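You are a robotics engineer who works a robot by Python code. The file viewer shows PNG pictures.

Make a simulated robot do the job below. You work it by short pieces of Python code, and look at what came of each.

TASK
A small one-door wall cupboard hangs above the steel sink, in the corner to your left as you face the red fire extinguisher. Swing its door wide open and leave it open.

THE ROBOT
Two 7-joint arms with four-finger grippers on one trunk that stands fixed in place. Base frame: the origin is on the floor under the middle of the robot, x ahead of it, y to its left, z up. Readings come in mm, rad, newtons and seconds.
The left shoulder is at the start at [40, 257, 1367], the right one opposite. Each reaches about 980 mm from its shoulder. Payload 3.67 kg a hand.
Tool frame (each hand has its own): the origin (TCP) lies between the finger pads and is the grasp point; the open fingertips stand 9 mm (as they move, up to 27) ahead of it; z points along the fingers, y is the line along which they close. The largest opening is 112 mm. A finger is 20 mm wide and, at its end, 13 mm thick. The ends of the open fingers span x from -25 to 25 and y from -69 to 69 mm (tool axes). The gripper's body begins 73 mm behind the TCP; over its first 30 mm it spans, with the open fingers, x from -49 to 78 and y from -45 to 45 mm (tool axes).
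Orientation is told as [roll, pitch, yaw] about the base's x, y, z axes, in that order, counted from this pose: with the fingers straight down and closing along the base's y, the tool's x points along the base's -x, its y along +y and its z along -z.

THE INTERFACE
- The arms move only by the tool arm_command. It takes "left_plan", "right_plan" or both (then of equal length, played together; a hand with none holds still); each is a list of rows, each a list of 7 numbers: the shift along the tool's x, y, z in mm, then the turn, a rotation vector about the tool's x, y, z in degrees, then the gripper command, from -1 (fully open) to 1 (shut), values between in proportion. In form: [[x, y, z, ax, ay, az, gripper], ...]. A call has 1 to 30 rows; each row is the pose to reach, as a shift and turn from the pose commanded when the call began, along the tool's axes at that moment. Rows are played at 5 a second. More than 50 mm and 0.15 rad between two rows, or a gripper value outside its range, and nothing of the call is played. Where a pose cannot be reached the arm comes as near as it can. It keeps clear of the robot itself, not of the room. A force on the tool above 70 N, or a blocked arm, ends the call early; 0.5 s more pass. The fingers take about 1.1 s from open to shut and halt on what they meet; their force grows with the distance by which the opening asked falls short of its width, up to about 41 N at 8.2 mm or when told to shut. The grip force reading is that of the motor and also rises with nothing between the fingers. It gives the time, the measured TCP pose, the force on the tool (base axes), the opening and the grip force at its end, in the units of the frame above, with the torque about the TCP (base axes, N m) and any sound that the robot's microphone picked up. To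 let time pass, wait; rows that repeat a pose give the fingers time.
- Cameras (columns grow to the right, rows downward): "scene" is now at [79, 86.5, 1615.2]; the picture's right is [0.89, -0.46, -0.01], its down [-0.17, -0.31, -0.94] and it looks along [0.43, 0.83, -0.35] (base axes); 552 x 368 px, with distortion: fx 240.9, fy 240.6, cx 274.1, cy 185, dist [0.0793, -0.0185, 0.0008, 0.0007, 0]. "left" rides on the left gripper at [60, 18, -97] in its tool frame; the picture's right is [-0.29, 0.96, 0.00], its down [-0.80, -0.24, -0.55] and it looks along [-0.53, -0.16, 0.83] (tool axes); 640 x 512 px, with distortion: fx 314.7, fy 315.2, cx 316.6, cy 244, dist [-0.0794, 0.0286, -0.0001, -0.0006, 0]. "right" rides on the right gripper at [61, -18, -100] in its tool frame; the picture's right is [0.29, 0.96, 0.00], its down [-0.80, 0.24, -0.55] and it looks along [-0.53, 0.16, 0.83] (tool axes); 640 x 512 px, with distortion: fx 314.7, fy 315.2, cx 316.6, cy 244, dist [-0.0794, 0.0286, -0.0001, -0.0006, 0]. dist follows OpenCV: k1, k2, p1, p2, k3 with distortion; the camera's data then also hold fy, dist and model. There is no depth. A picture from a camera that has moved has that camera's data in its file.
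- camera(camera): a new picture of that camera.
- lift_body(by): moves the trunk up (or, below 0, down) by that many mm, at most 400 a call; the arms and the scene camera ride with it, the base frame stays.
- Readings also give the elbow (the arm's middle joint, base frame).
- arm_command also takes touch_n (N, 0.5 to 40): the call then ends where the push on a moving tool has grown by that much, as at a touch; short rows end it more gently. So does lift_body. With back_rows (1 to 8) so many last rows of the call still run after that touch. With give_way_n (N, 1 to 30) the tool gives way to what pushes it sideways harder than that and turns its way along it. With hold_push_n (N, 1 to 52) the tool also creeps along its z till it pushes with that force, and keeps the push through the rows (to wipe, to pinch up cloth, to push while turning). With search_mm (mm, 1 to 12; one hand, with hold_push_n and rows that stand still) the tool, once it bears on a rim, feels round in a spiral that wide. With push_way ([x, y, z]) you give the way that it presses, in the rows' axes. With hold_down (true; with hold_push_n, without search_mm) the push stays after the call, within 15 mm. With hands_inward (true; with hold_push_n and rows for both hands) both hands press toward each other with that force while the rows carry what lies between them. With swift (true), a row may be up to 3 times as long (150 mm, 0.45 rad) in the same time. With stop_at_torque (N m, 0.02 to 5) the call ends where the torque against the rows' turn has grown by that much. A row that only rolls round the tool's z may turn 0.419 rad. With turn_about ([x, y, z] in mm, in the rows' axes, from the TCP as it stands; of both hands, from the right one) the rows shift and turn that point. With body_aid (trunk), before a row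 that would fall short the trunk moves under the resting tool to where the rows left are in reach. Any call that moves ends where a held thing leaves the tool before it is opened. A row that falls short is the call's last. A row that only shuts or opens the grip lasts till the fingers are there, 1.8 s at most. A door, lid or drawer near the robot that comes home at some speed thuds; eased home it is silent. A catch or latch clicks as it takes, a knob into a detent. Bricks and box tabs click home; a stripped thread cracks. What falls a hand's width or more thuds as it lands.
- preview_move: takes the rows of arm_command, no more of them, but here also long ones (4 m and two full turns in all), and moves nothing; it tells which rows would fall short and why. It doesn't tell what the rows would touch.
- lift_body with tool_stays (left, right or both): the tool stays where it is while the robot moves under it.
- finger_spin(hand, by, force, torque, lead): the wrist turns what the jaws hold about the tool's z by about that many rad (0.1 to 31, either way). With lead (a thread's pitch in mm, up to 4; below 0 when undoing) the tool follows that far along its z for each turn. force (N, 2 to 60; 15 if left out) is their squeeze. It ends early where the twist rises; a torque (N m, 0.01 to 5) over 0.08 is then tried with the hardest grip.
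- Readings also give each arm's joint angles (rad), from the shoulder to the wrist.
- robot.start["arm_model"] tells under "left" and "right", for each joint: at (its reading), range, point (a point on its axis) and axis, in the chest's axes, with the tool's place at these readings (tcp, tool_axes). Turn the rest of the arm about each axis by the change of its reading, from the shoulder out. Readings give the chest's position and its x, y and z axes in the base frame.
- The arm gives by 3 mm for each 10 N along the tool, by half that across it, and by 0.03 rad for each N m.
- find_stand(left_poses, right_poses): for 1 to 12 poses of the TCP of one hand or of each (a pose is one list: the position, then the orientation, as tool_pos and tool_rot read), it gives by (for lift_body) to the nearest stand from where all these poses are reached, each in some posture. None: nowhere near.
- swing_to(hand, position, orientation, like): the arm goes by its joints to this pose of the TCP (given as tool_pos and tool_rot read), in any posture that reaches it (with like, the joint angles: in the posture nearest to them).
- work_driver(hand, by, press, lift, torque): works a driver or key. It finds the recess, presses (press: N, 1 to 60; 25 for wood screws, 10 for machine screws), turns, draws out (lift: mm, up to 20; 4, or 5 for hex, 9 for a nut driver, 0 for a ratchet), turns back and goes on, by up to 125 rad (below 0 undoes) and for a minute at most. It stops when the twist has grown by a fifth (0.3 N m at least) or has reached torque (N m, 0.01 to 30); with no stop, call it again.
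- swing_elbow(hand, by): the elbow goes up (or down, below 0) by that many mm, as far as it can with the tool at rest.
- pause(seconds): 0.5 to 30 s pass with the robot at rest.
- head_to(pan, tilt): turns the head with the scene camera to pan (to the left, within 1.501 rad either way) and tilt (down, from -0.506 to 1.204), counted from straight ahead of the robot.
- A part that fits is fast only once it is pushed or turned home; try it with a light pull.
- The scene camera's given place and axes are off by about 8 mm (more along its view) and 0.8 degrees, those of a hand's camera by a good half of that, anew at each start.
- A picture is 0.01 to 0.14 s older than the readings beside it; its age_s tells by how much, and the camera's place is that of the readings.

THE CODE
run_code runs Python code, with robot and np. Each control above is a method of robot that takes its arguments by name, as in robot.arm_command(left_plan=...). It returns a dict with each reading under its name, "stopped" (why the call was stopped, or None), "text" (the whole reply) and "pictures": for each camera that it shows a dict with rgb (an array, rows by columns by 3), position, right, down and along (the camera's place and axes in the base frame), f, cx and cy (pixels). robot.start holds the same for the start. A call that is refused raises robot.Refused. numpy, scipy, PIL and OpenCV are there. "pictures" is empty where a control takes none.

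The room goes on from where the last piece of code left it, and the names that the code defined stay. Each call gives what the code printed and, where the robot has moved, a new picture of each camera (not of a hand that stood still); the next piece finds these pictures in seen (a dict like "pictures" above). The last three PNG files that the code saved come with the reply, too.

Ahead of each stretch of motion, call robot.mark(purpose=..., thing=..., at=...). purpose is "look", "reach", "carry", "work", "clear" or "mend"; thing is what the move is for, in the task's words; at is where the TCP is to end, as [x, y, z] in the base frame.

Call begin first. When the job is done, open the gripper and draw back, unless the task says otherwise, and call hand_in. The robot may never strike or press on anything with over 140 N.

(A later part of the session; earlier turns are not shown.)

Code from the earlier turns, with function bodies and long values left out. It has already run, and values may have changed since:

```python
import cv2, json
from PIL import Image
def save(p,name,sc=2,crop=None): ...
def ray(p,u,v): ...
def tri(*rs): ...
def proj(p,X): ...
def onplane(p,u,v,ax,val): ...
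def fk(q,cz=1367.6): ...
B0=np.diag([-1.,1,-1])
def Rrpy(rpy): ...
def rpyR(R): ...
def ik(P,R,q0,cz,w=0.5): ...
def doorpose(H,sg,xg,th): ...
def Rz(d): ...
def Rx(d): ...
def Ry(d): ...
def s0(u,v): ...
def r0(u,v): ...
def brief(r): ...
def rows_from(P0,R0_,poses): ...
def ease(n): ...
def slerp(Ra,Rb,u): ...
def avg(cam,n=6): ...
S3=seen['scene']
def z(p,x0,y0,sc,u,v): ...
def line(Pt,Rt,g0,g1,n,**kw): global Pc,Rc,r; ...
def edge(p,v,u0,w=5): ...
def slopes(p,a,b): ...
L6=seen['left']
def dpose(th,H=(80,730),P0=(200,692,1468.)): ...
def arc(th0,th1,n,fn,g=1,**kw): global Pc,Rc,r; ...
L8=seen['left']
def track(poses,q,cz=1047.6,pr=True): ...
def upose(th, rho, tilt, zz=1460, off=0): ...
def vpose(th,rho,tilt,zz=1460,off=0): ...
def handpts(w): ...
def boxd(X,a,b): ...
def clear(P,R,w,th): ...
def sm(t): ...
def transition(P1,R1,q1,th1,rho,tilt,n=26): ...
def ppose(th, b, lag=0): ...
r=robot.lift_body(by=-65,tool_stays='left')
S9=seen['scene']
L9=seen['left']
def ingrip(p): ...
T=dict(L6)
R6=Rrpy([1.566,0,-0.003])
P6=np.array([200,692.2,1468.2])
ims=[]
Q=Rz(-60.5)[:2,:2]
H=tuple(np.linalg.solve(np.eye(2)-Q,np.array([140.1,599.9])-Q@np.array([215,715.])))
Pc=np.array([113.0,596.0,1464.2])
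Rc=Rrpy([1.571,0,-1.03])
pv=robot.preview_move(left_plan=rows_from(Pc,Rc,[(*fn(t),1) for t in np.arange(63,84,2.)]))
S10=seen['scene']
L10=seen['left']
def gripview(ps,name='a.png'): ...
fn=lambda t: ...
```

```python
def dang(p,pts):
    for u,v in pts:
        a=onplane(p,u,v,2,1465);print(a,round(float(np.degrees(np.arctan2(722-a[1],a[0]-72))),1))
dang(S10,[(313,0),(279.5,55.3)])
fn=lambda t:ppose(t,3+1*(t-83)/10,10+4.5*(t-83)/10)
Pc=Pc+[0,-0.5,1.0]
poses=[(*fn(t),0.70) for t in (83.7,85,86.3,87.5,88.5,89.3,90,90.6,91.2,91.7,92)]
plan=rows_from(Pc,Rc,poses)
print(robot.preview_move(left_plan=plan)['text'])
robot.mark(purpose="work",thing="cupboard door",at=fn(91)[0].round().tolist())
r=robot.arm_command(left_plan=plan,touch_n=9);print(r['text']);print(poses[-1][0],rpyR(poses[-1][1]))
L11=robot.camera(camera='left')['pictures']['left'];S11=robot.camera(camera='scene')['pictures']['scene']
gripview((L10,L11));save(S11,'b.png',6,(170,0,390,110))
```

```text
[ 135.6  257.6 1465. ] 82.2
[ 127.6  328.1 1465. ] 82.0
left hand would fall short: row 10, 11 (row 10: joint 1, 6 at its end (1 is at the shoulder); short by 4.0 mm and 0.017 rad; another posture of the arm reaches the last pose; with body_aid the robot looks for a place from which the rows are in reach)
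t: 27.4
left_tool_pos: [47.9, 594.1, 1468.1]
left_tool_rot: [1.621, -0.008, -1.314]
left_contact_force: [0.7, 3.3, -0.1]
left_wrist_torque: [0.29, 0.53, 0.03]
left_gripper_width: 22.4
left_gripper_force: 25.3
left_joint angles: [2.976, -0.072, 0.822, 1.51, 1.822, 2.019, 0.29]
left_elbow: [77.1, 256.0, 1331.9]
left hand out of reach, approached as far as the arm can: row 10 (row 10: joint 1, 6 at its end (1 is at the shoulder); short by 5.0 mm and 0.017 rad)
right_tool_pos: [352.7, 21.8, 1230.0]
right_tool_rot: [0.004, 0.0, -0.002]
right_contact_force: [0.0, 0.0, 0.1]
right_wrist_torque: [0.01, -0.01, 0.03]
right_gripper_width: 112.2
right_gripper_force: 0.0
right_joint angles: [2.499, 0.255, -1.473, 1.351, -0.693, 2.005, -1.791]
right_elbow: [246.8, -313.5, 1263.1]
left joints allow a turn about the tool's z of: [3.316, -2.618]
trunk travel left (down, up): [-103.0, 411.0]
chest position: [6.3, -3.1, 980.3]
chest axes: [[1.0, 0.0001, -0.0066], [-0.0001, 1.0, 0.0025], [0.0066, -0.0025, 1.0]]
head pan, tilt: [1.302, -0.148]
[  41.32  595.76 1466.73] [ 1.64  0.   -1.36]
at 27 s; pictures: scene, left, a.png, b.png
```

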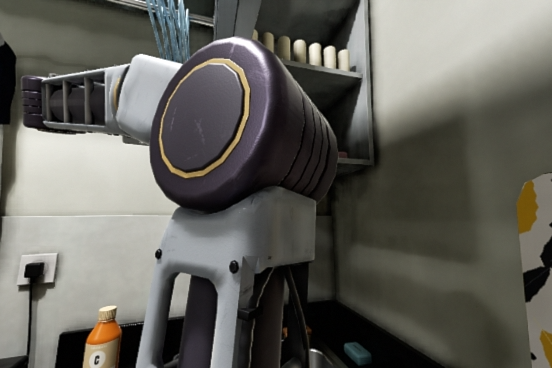

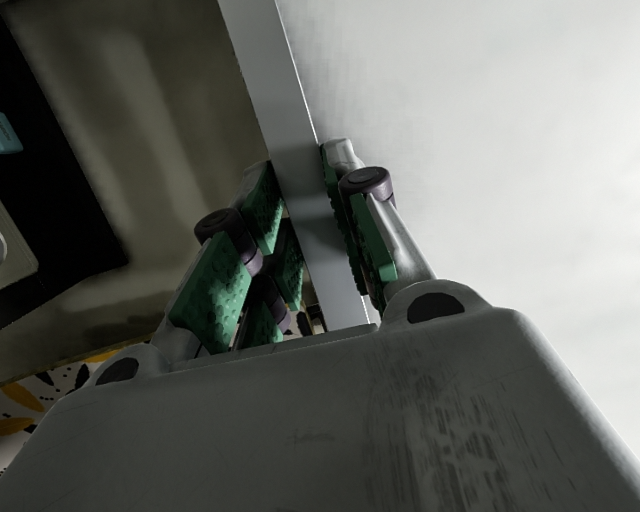

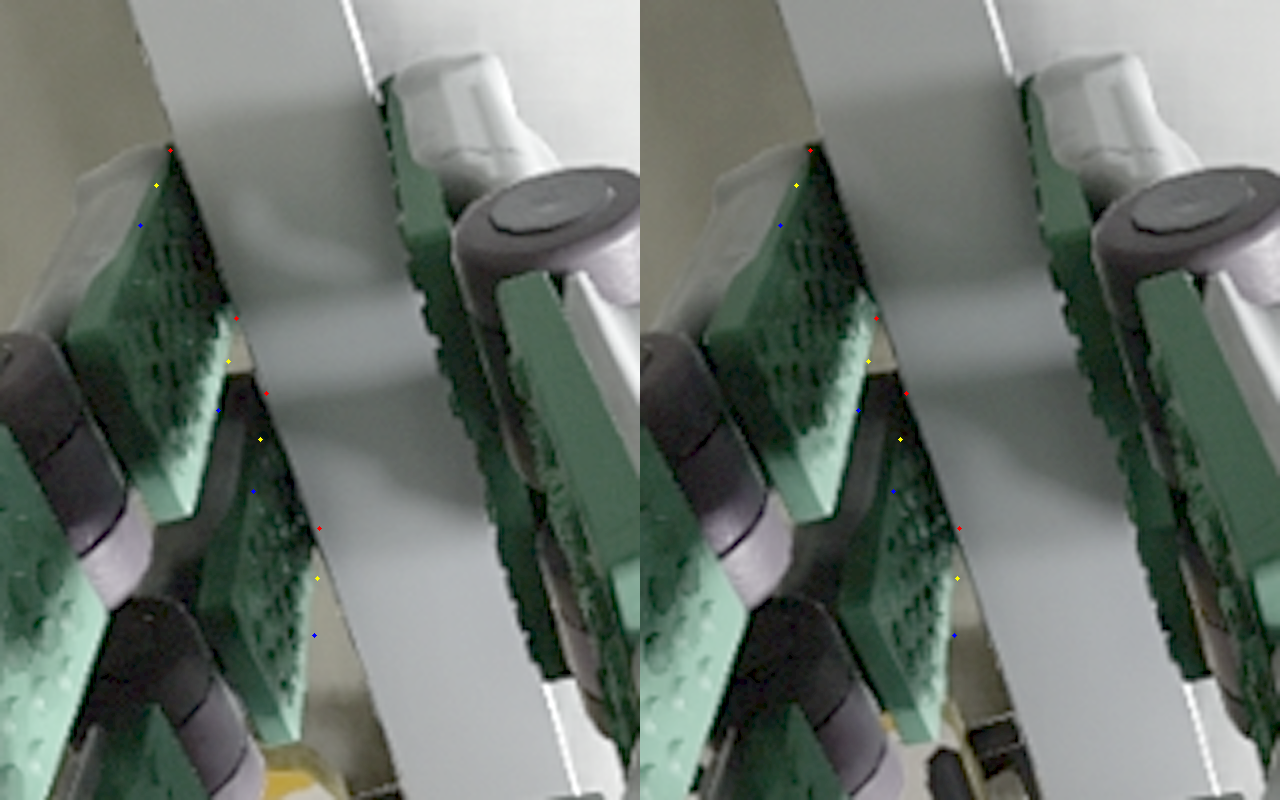

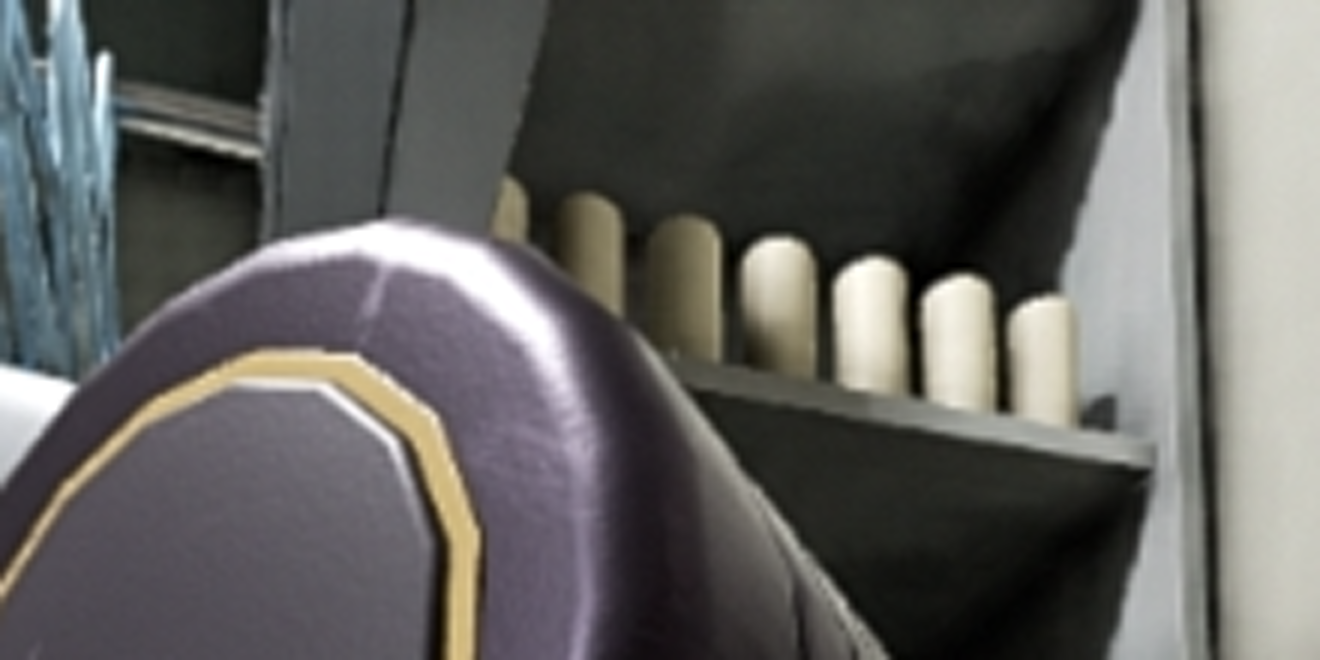

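```python
dang(S11,[(170+411/6-.5,0),(170+384/6-.5,215/6-.5)])
Pm=np.array(r['left_tool_pos']);Rm=Rrpy(r['left_tool_rot'])
Pa,Ra=fn(90)
print(robot.preview_move(left_plan=rows_from(Pa,Ra,[(*fn(90+d),.7) for d in np.arange(0,5,.25)]))['text'])
piv=Pm+Rm@np.array([-19,0,25.])
def more(d,k=0.45):
    Hh=np.array([H[0],H[1],0]);p=Hh+Rz(-d)@(piv-Hh);R=Rz(k*d)@Rm
    return p-R@np.array([-19,0,25.]),R
for k in (0,.15,.3,.45):
    print(k,robot.preview_move(left_plan=rows_from(Pm,Rm,[(*more(d,k),.7) for d in np.arange(1,11,1.)]))['text'][:160])
```

```text
[  74.8  272.9 1465. ] 89.6
[  75.   311.8 1465. ] 89.6
left hand would fall short: row 8, 9, 10, 11, 12, 13, 14, 15, 16, 17, 18, 19, 20 (row 8: joint 1, 6 at its end (1 is at the shoulder); short by 4.0 mm and 0.017 rad; another posture of the arm reaches the last pose; with body_aid the robot looks for a place from which the rows are in reach)
0 left hand would fall short: row 3, 4, 5, 6, 7, 8, 9, 10 (row 3: joint 1, 6 at its end (1 is at the shoulder); short by 4.0 mm and 0.0 rad; another posture of th
0.15 left hand would fall short: row 5, 6, 7, 8, 9, 10 (row 5: joint 1, 6 at its end (1 is at the shoulder); short by 5.0 mm and 0.0 rad; another posture of the arm 
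0.3 every row is in reach
0.45 every row is in reach
at 27 s; pictures: scene
```

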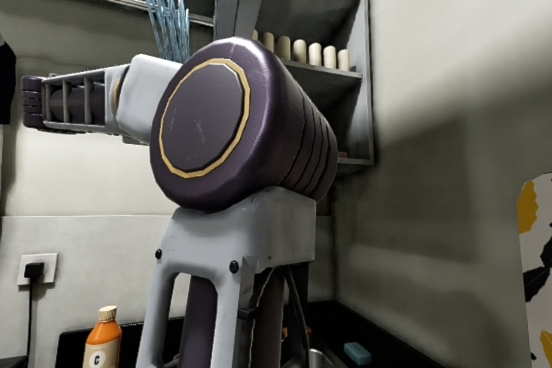

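```python
poses=[(*more(d,0.4),0.70) for d in (0.5,1.0,1.6,2.3,3.1,3.9,4.6,5.1,5.4)]
plan=rows_from(Pm,Rm,poses)
robot.mark(purpose="work",thing="cupboard door",at=poses[-1][0].round().tolist())
r=robot.arm_command(left_plan=plan,touch_n=5);print(r['text']);print(poses[-1][0],rpyR(poses[-1][1]))
L12=robot.camera(camera='left')['pictures']['left'];S12=robot.camera(camera='scene')['pictures']['scene']
gripview((L11,L12));save(S12,'b.png',6,(170,0,390,110))
```

```text
t: 29.4
left_tool_pos: [34.5, 592.8, 1466.8]
left_tool_rot: [1.627, -0.007, -1.285]
left_contact_force: [2.6, 5.5, -0.6]
left_wrist_torque: [0.11, 0.42, -0.09]
left_gripper_width: 22.4
left_gripper_force: 25.4
left_joint angles: [2.983, -0.073, 0.801, 1.513, 1.812, 2.011, 0.288]
left_elbow: [71.7, 251.3, 1333.8]
right_tool_pos: [352.8, 21.9, 1230.0]
right_tool_rot: [0.002, 0.0, -0.002]
right_contact_force: [-0.1, -0.3, -0.4]
right_wrist_torque: [-0.01, -0.02, 0.0]
right_gripper_width: 112.2
right_gripper_force: 0.0
right_joint angles: [2.499, 0.255, -1.473, 1.351, -0.693, 2.005, -1.791]
right_elbow: [246.8, -313.5, 1263.1]
left joints allow a turn about the tool's z of: [3.316, -2.618]
trunk travel left (down, up): [-103.0, 411.0]
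chest position: [6.5, -2.9, 980.3]
chest axes: [[1.0, 0.0001, -0.0069], [0.0, 1.0, 0.0023], [0.0069, -0.0023, 1.0]]
head pan, tilt: [1.302, -0.148]
[  34.34  593.81 1468.1 ] [ 1.62 -0.01 -1.28]
at 29 s; pictures: scene, left, a.png, b.png
```

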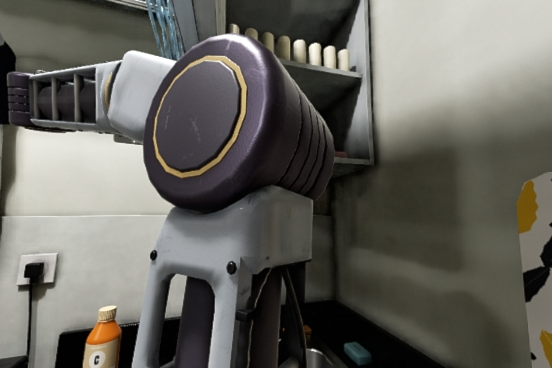

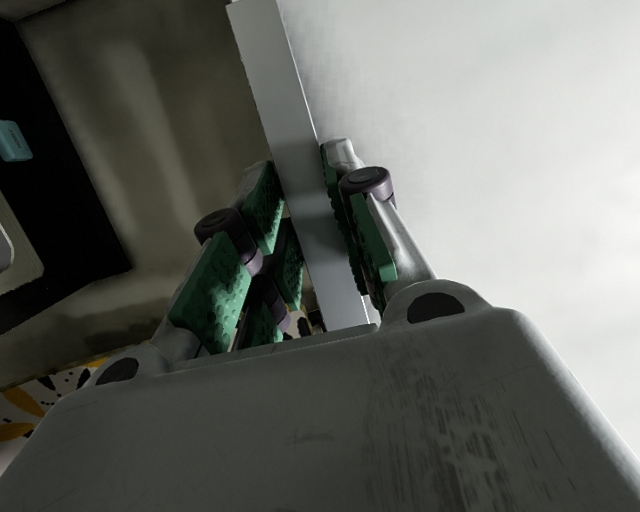

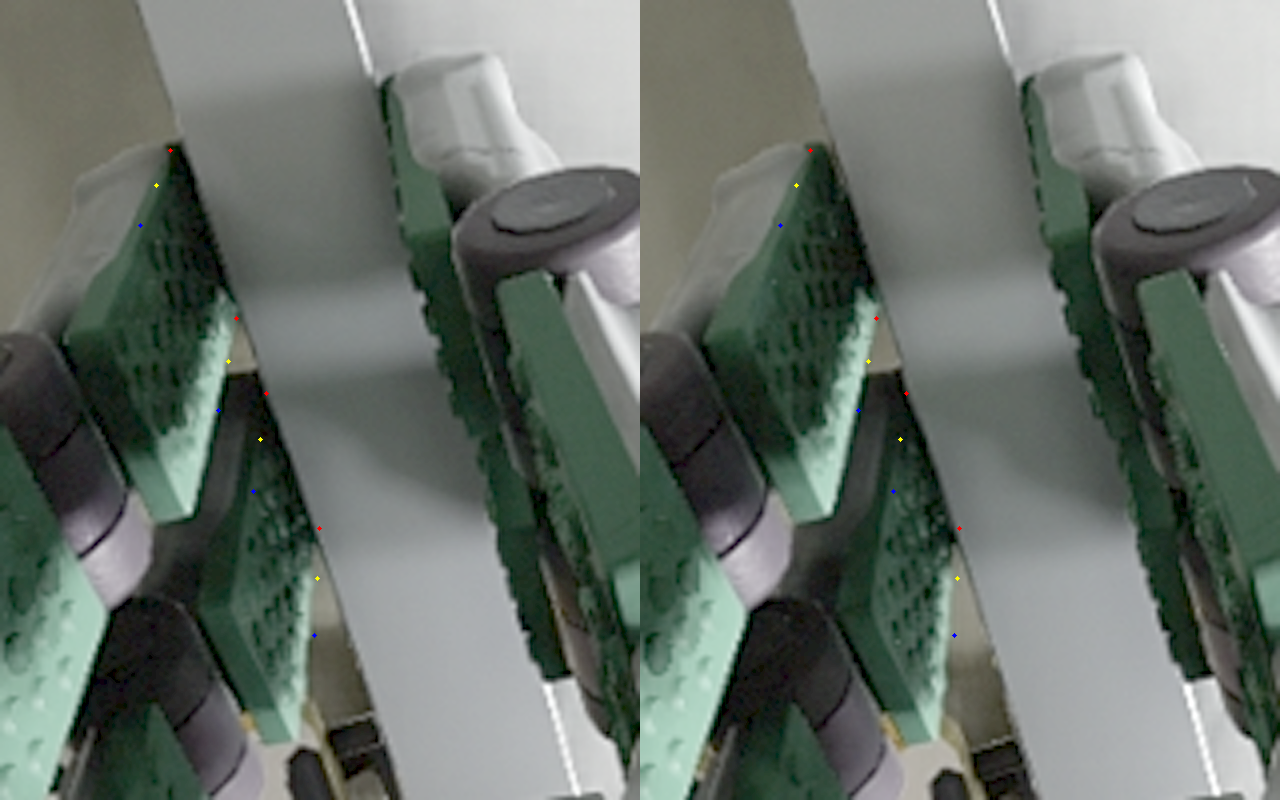

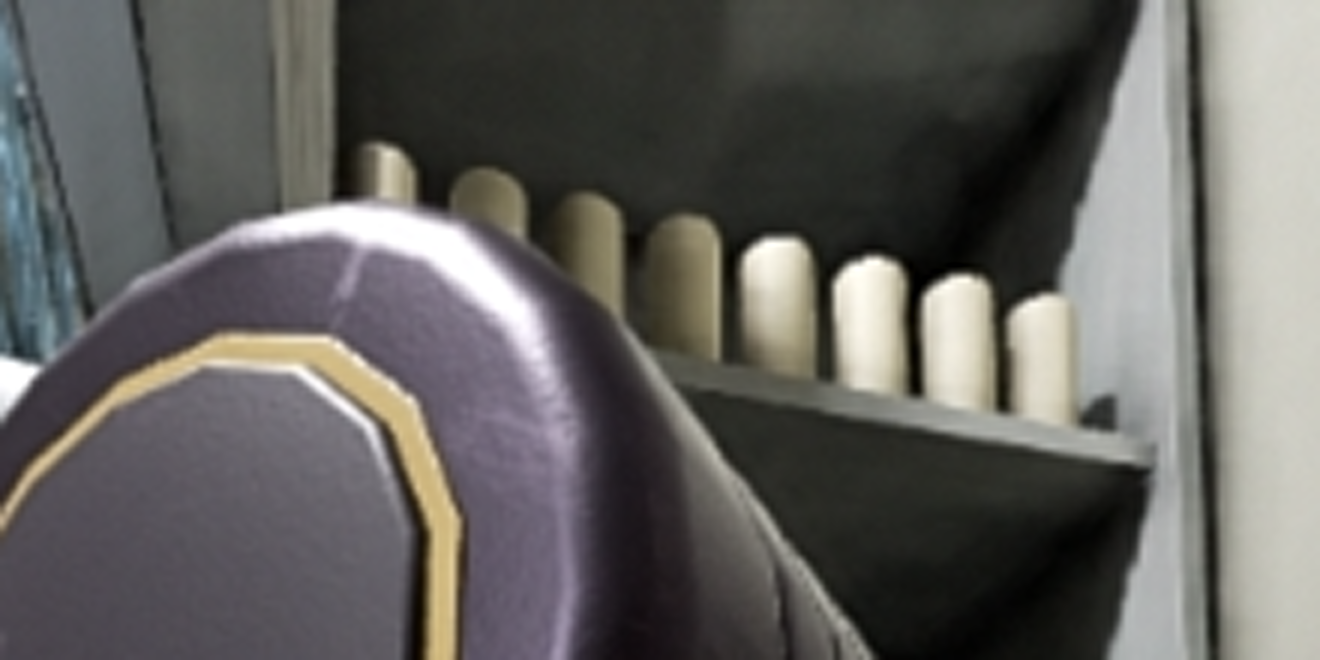

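```python
dang(S12,[(170+133/6-.5,0),(170+173/6-.5,245/6-.5)])
Pm=np.array(r['left_tool_pos']);Rm=Rrpy(r['left_tool_rot'])
Pe=np.array([-75,590,1400.]);Re=Rz(-50)@Rx(90)@B0
n=10;poses=[(Pm,Rm,0.4),(Pm,Rm,0.1)]
for i,u in enumerate(ease(n)):
    P=Pm+(Pe-Pm)*u;P[2]=Pm[2]+(Pe[2]-Pm[2])*u**1.5
    poses.append((P,slerp(Rm,Re,u),max(-1,0.1-0.25*(i+1))))
q=np.array(r['left_joint angles'])
for P,R,g in poses:
    q,e=ik(P+[-8,1,2],R,q,980.3);pts=fk(q,980.3)[2]
    X=np.array([pts[4]+(pts[5]-pts[4])*t for t in np.linspace(-.4,1,15)]);Hh=np.array([H[0],H[1],0]);Xd=Hh+(X-Hh)@Rz(95).T
    print(P.round(),q,round(e,1),pts[3].round(),pts[5].round(),round(boxd(Xd,(70,703,1457),(580,738,2090))),clear(P,R,56*(1-g),95))
plan=rows_from(Pm,Rm,poses);print(robot.preview_move(left_plan=plan)['text'])
```

```text
[  38.2  283.8 1465. ] 94.4
[  41.7  328.6 1465. ] 94.4
[  34.  593. 1467.] [ 2.95 -0.09  0.79  1.54  1.83  1.99  0.29] 11.9 [  85.  247. 1331.] [-176.  525. 1454.] 69 (0, 117)
[  34.  593. 1467.] [ 2.95 -0.09  0.79  1.54  1.83  1.99  0.29] 11.9 [  85.  247. 1331.] [-176.  525. 1454.] 69 (0, 118)
[  32.  593. 1467.] [ 2.95 -0.09  0.78  1.54  1.82  1.99  0.29] 11.4 [  85.  248. 1331.] [-179.  523. 1454.] 69 (1, 118)
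[  24.  593. 1465.] [ 2.95 -0.09  0.76  1.54  1.81  1.99  0.29] 9.7 [  85.  248. 1331.] [-186.  517. 1453.] 70 (9, 120)
[  12.  592. 1461.] [ 2.95 -0.08  0.72  1.55  1.8   1.99  0.28] 7.0 [  84.  249. 1331.] [-196.  509. 1451.] 72 (20, 124)
[  -3.  592. 1453.] [ 2.95 -0.07  0.68  1.56  1.78  1.99  0.26] 3.5 [  83.  251. 1331.] [-210.  499. 1446.] 74 (35, 131)
[ -20.  591. 1443.] [ 2.95 -0.07  0.64  1.57  1.75  1.98  0.23] 0.0 [  82.  252. 1331.] [-223.  488. 1439.] 76 (47, 140)
[ -37.  591. 1431.] [ 2.94 -0.07  0.6   1.61  1.72  1.97  0.2 ] 0.0 [  85.  252. 1331.] [-233.  475. 1429.] 79 (58, 152)
[ -52.  591. 1420.] [ 2.93 -0.06  0.56  1.64  1.7   1.95  0.16] 0.0 [  87.  252. 1330.] [-242.  464. 1419.] 82 (72, 163)
[ -65.  590. 1409.] [ 2.92 -0.06  0.53  1.67  1.69  1.94  0.13] 0.0 [  89.  253. 1330.] [-248.  456. 1410.] 84 (84, 173)
[ -72.  590. 1402.] [ 2.92 -0.05  0.51  1.69  1.67  1.93  0.11] 0.0 [  90.  253. 1330.] [-251.  450. 1404.] 86 (91, 179)
[ -75.  590. 1400.] [ 2.92 -0.05  0.51  1.69  1.67  1.93  0.11] 0.0 [  90.  254. 1330.] [-253.  449. 1402.] 86 (94, 182)
every row is in reach
at 29 s; pictures: scene
```

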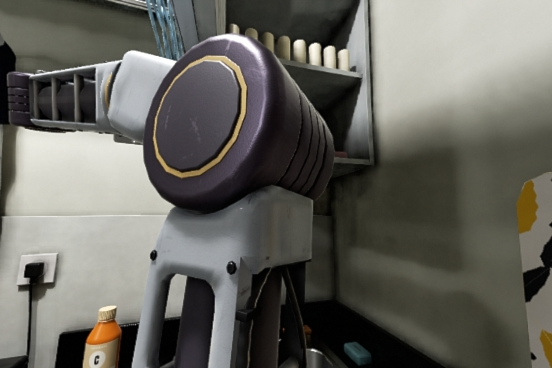

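```python
Image.fromarray(np.hstack([cv2.resize(p['rgb'][30:180,0:50],None,fx=6,fy=6,interpolation=cv2.INTER_CUBIC) for p in (S3,S9)])).save('a.png')
def ext(p):
    d=np.where(p['rgb'][40:180,2].astype(float).mean(1)<25)[0]+40;return d.min(),d.max()
a,b=ext(S3),ext(S9);print(a,b)
print(tri(ray(S3,2,a[1]),ray(S9,2,b[1])))
```

```text
(np.int64(64), np.int64(145)) (np.int64(45), np.int64(122))
(array([-519.9,  995.1, 1581.2]), [3.4, 3.4])
at 29 s; pictures: a.png
```

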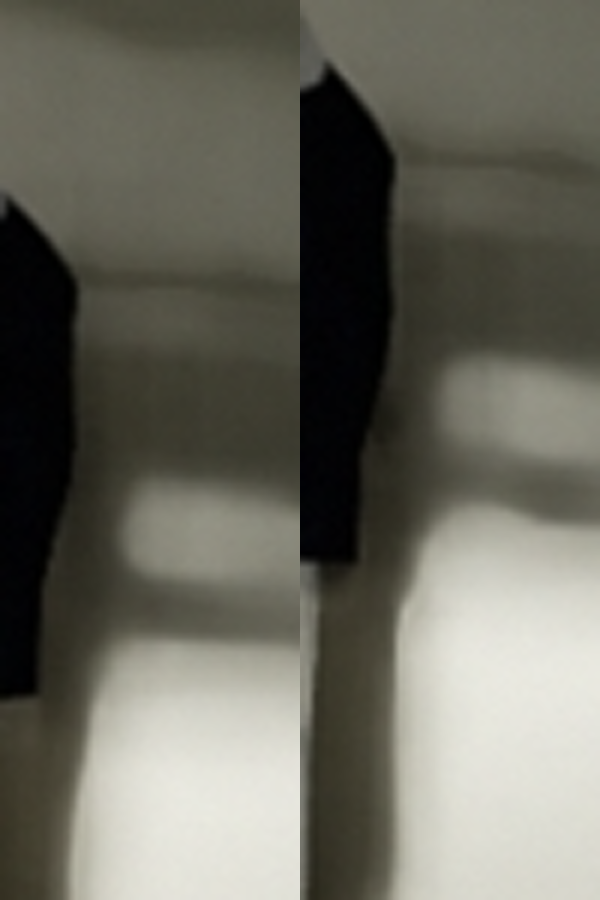

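```python
Pe=np.array([-70,600,1390.]);Re=Rz(-44)@Rx(90)@B0
n=10;poses=[(Pm,Rm,0.4),(Pm,Rm,0.1)]
for i,u in enumerate(ease(n)):
    P=Pm+(Pe-Pm)*u;P[2]=Pm[2]+(Pe[2]-Pm[2])*u**1.5
    poses.append((P,slerp(Rm,Re,u),max(-1,0.1-0.25*(i+1))))
plan=rows_from(Pm,Rm,poses[1:]);pv=robot.preview_move(left_plan=plan)['text'];print(pv)
if pv.startswith('every'):
    robot.mark(purpose="clear",thing="cupboard door",at=Pe.tolist())
    r=robot.arm_command(left_plan=plan);print(r['text'])
    S13=robot.camera(camera='scene')['pictures']['scene'];save(S13,'b.png',6,(170,0,390,110))
```

```text
every row is in reach
t: 33.4
left_tool_pos: [-70.3, 597.2, 1389.3]
left_tool_rot: [1.569, -0.013, -0.764]
left_contact_force: [0.3, 0.1, -0.1]
left_wrist_torque: [-0.01, 0.02, 0.01]
left_gripper_width: 111.6
left_gripper_force: 0.0
left_joint angles: [2.859, -0.082, 0.513, 1.787, 1.658, 1.815, 0.093]
left_elbow: [110.9, 246.4, 1329.2]
right_tool_pos: [351.4, 21.9, 1230.1]
right_tool_rot: [0.004, 0.0, -0.002]
right_contact_force: [-0.1, 0.0, 0.3]
right_wrist_torque: [0.03, -0.02, 0.02]
right_gripper_width: 112.2
right_gripper_force: 0.1
right_joint angles: [2.499, 0.253, -1.473, 1.349, -0.695, 2.005, -1.791]
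right_elbow: [244.1, -313.5, 1262.4]
left joints allow a turn about the tool's z of: [3.142, -2.793]
trunk travel left (down, up): [-103.0, 411.0]
chest position: [5.7, -2.7, 981.2]
chest axes: [[1.0, 0.0, -0.0061], [0.0, 1.0, 0.0033], [0.0061, -0.0033, 1.0]]
head pan, tilt: [1.302, -0.148]
at 33 s; pictures: scene, left, b.png
```

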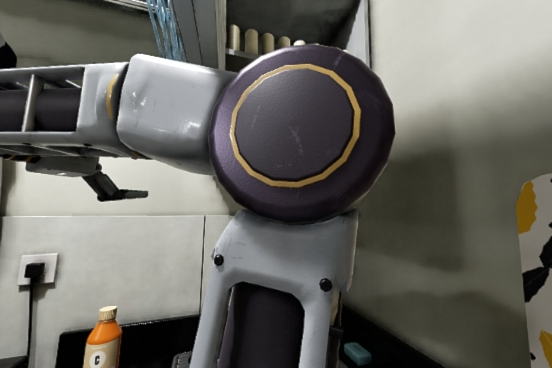

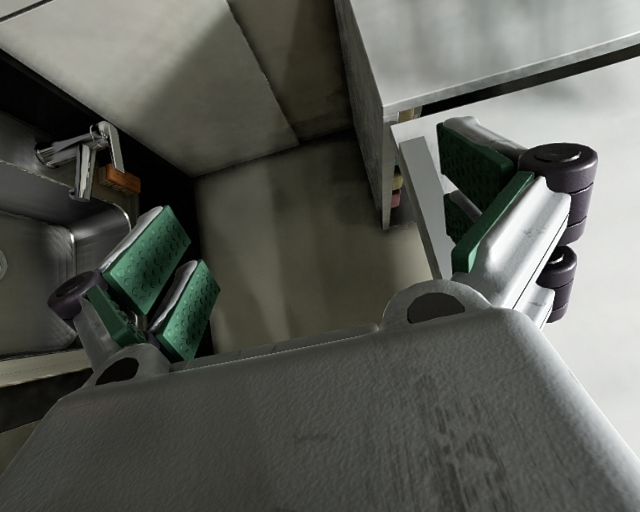

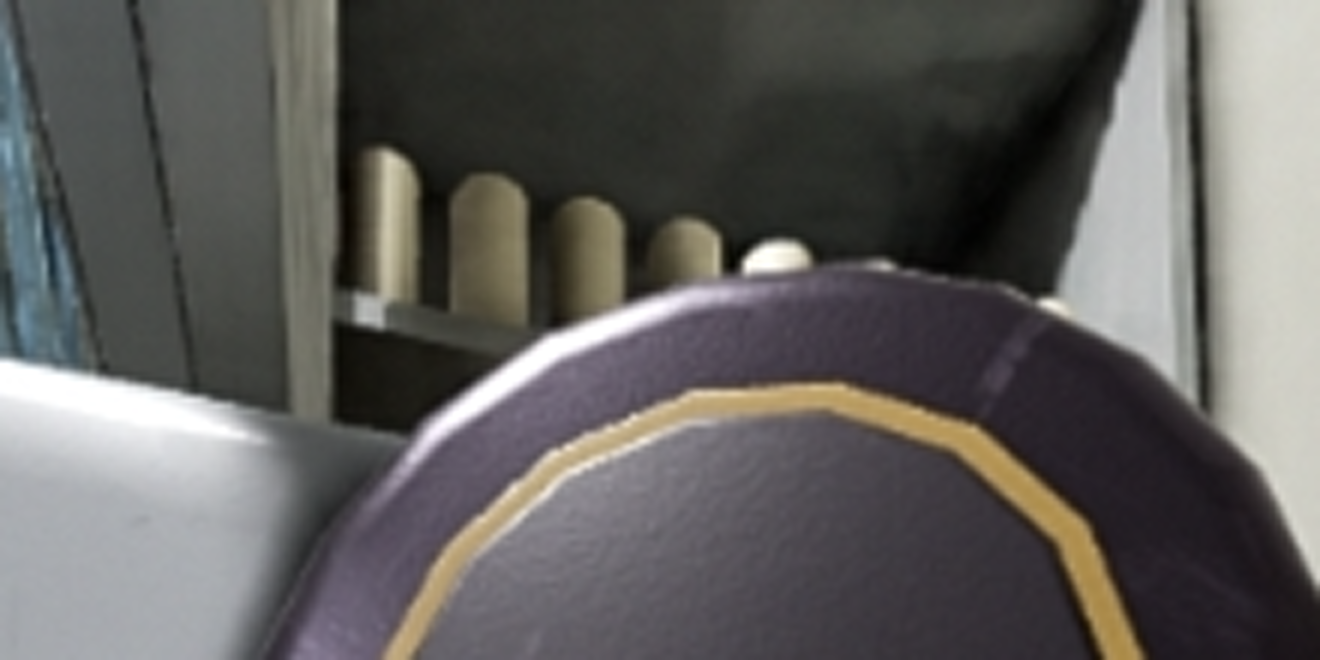

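```python
robot.pause(seconds=2)
S14=robot.camera(camera='scene')['pictures']['scene']
for p in (S12,S13,S14):
    u=185+int(np.argmin(p['rgb'][9:12,185:205].astype(float).mean((0,2))));dang(p,[(u,10)])
print(clear(np.array(r['left_tool_pos']),Rrpy(r['left_tool_rot']),112,94.5))
```

```text
[  39.5  293.1 1465. ] 94.3
[  37.7  291.7 1465. ] 94.6
[  37.7  291.7 1465. ] 94.6
(92, 175)
at 35 s; pictures: scene
```

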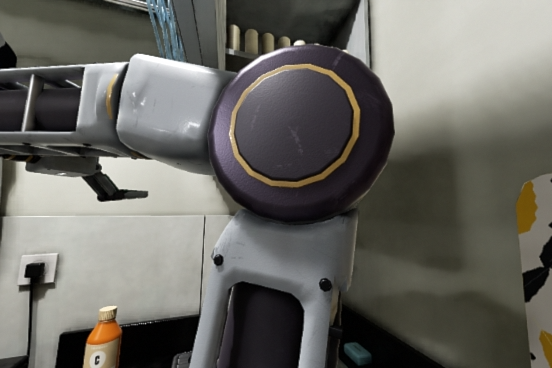

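Request:
hand_in()

```text
Handed in.
```

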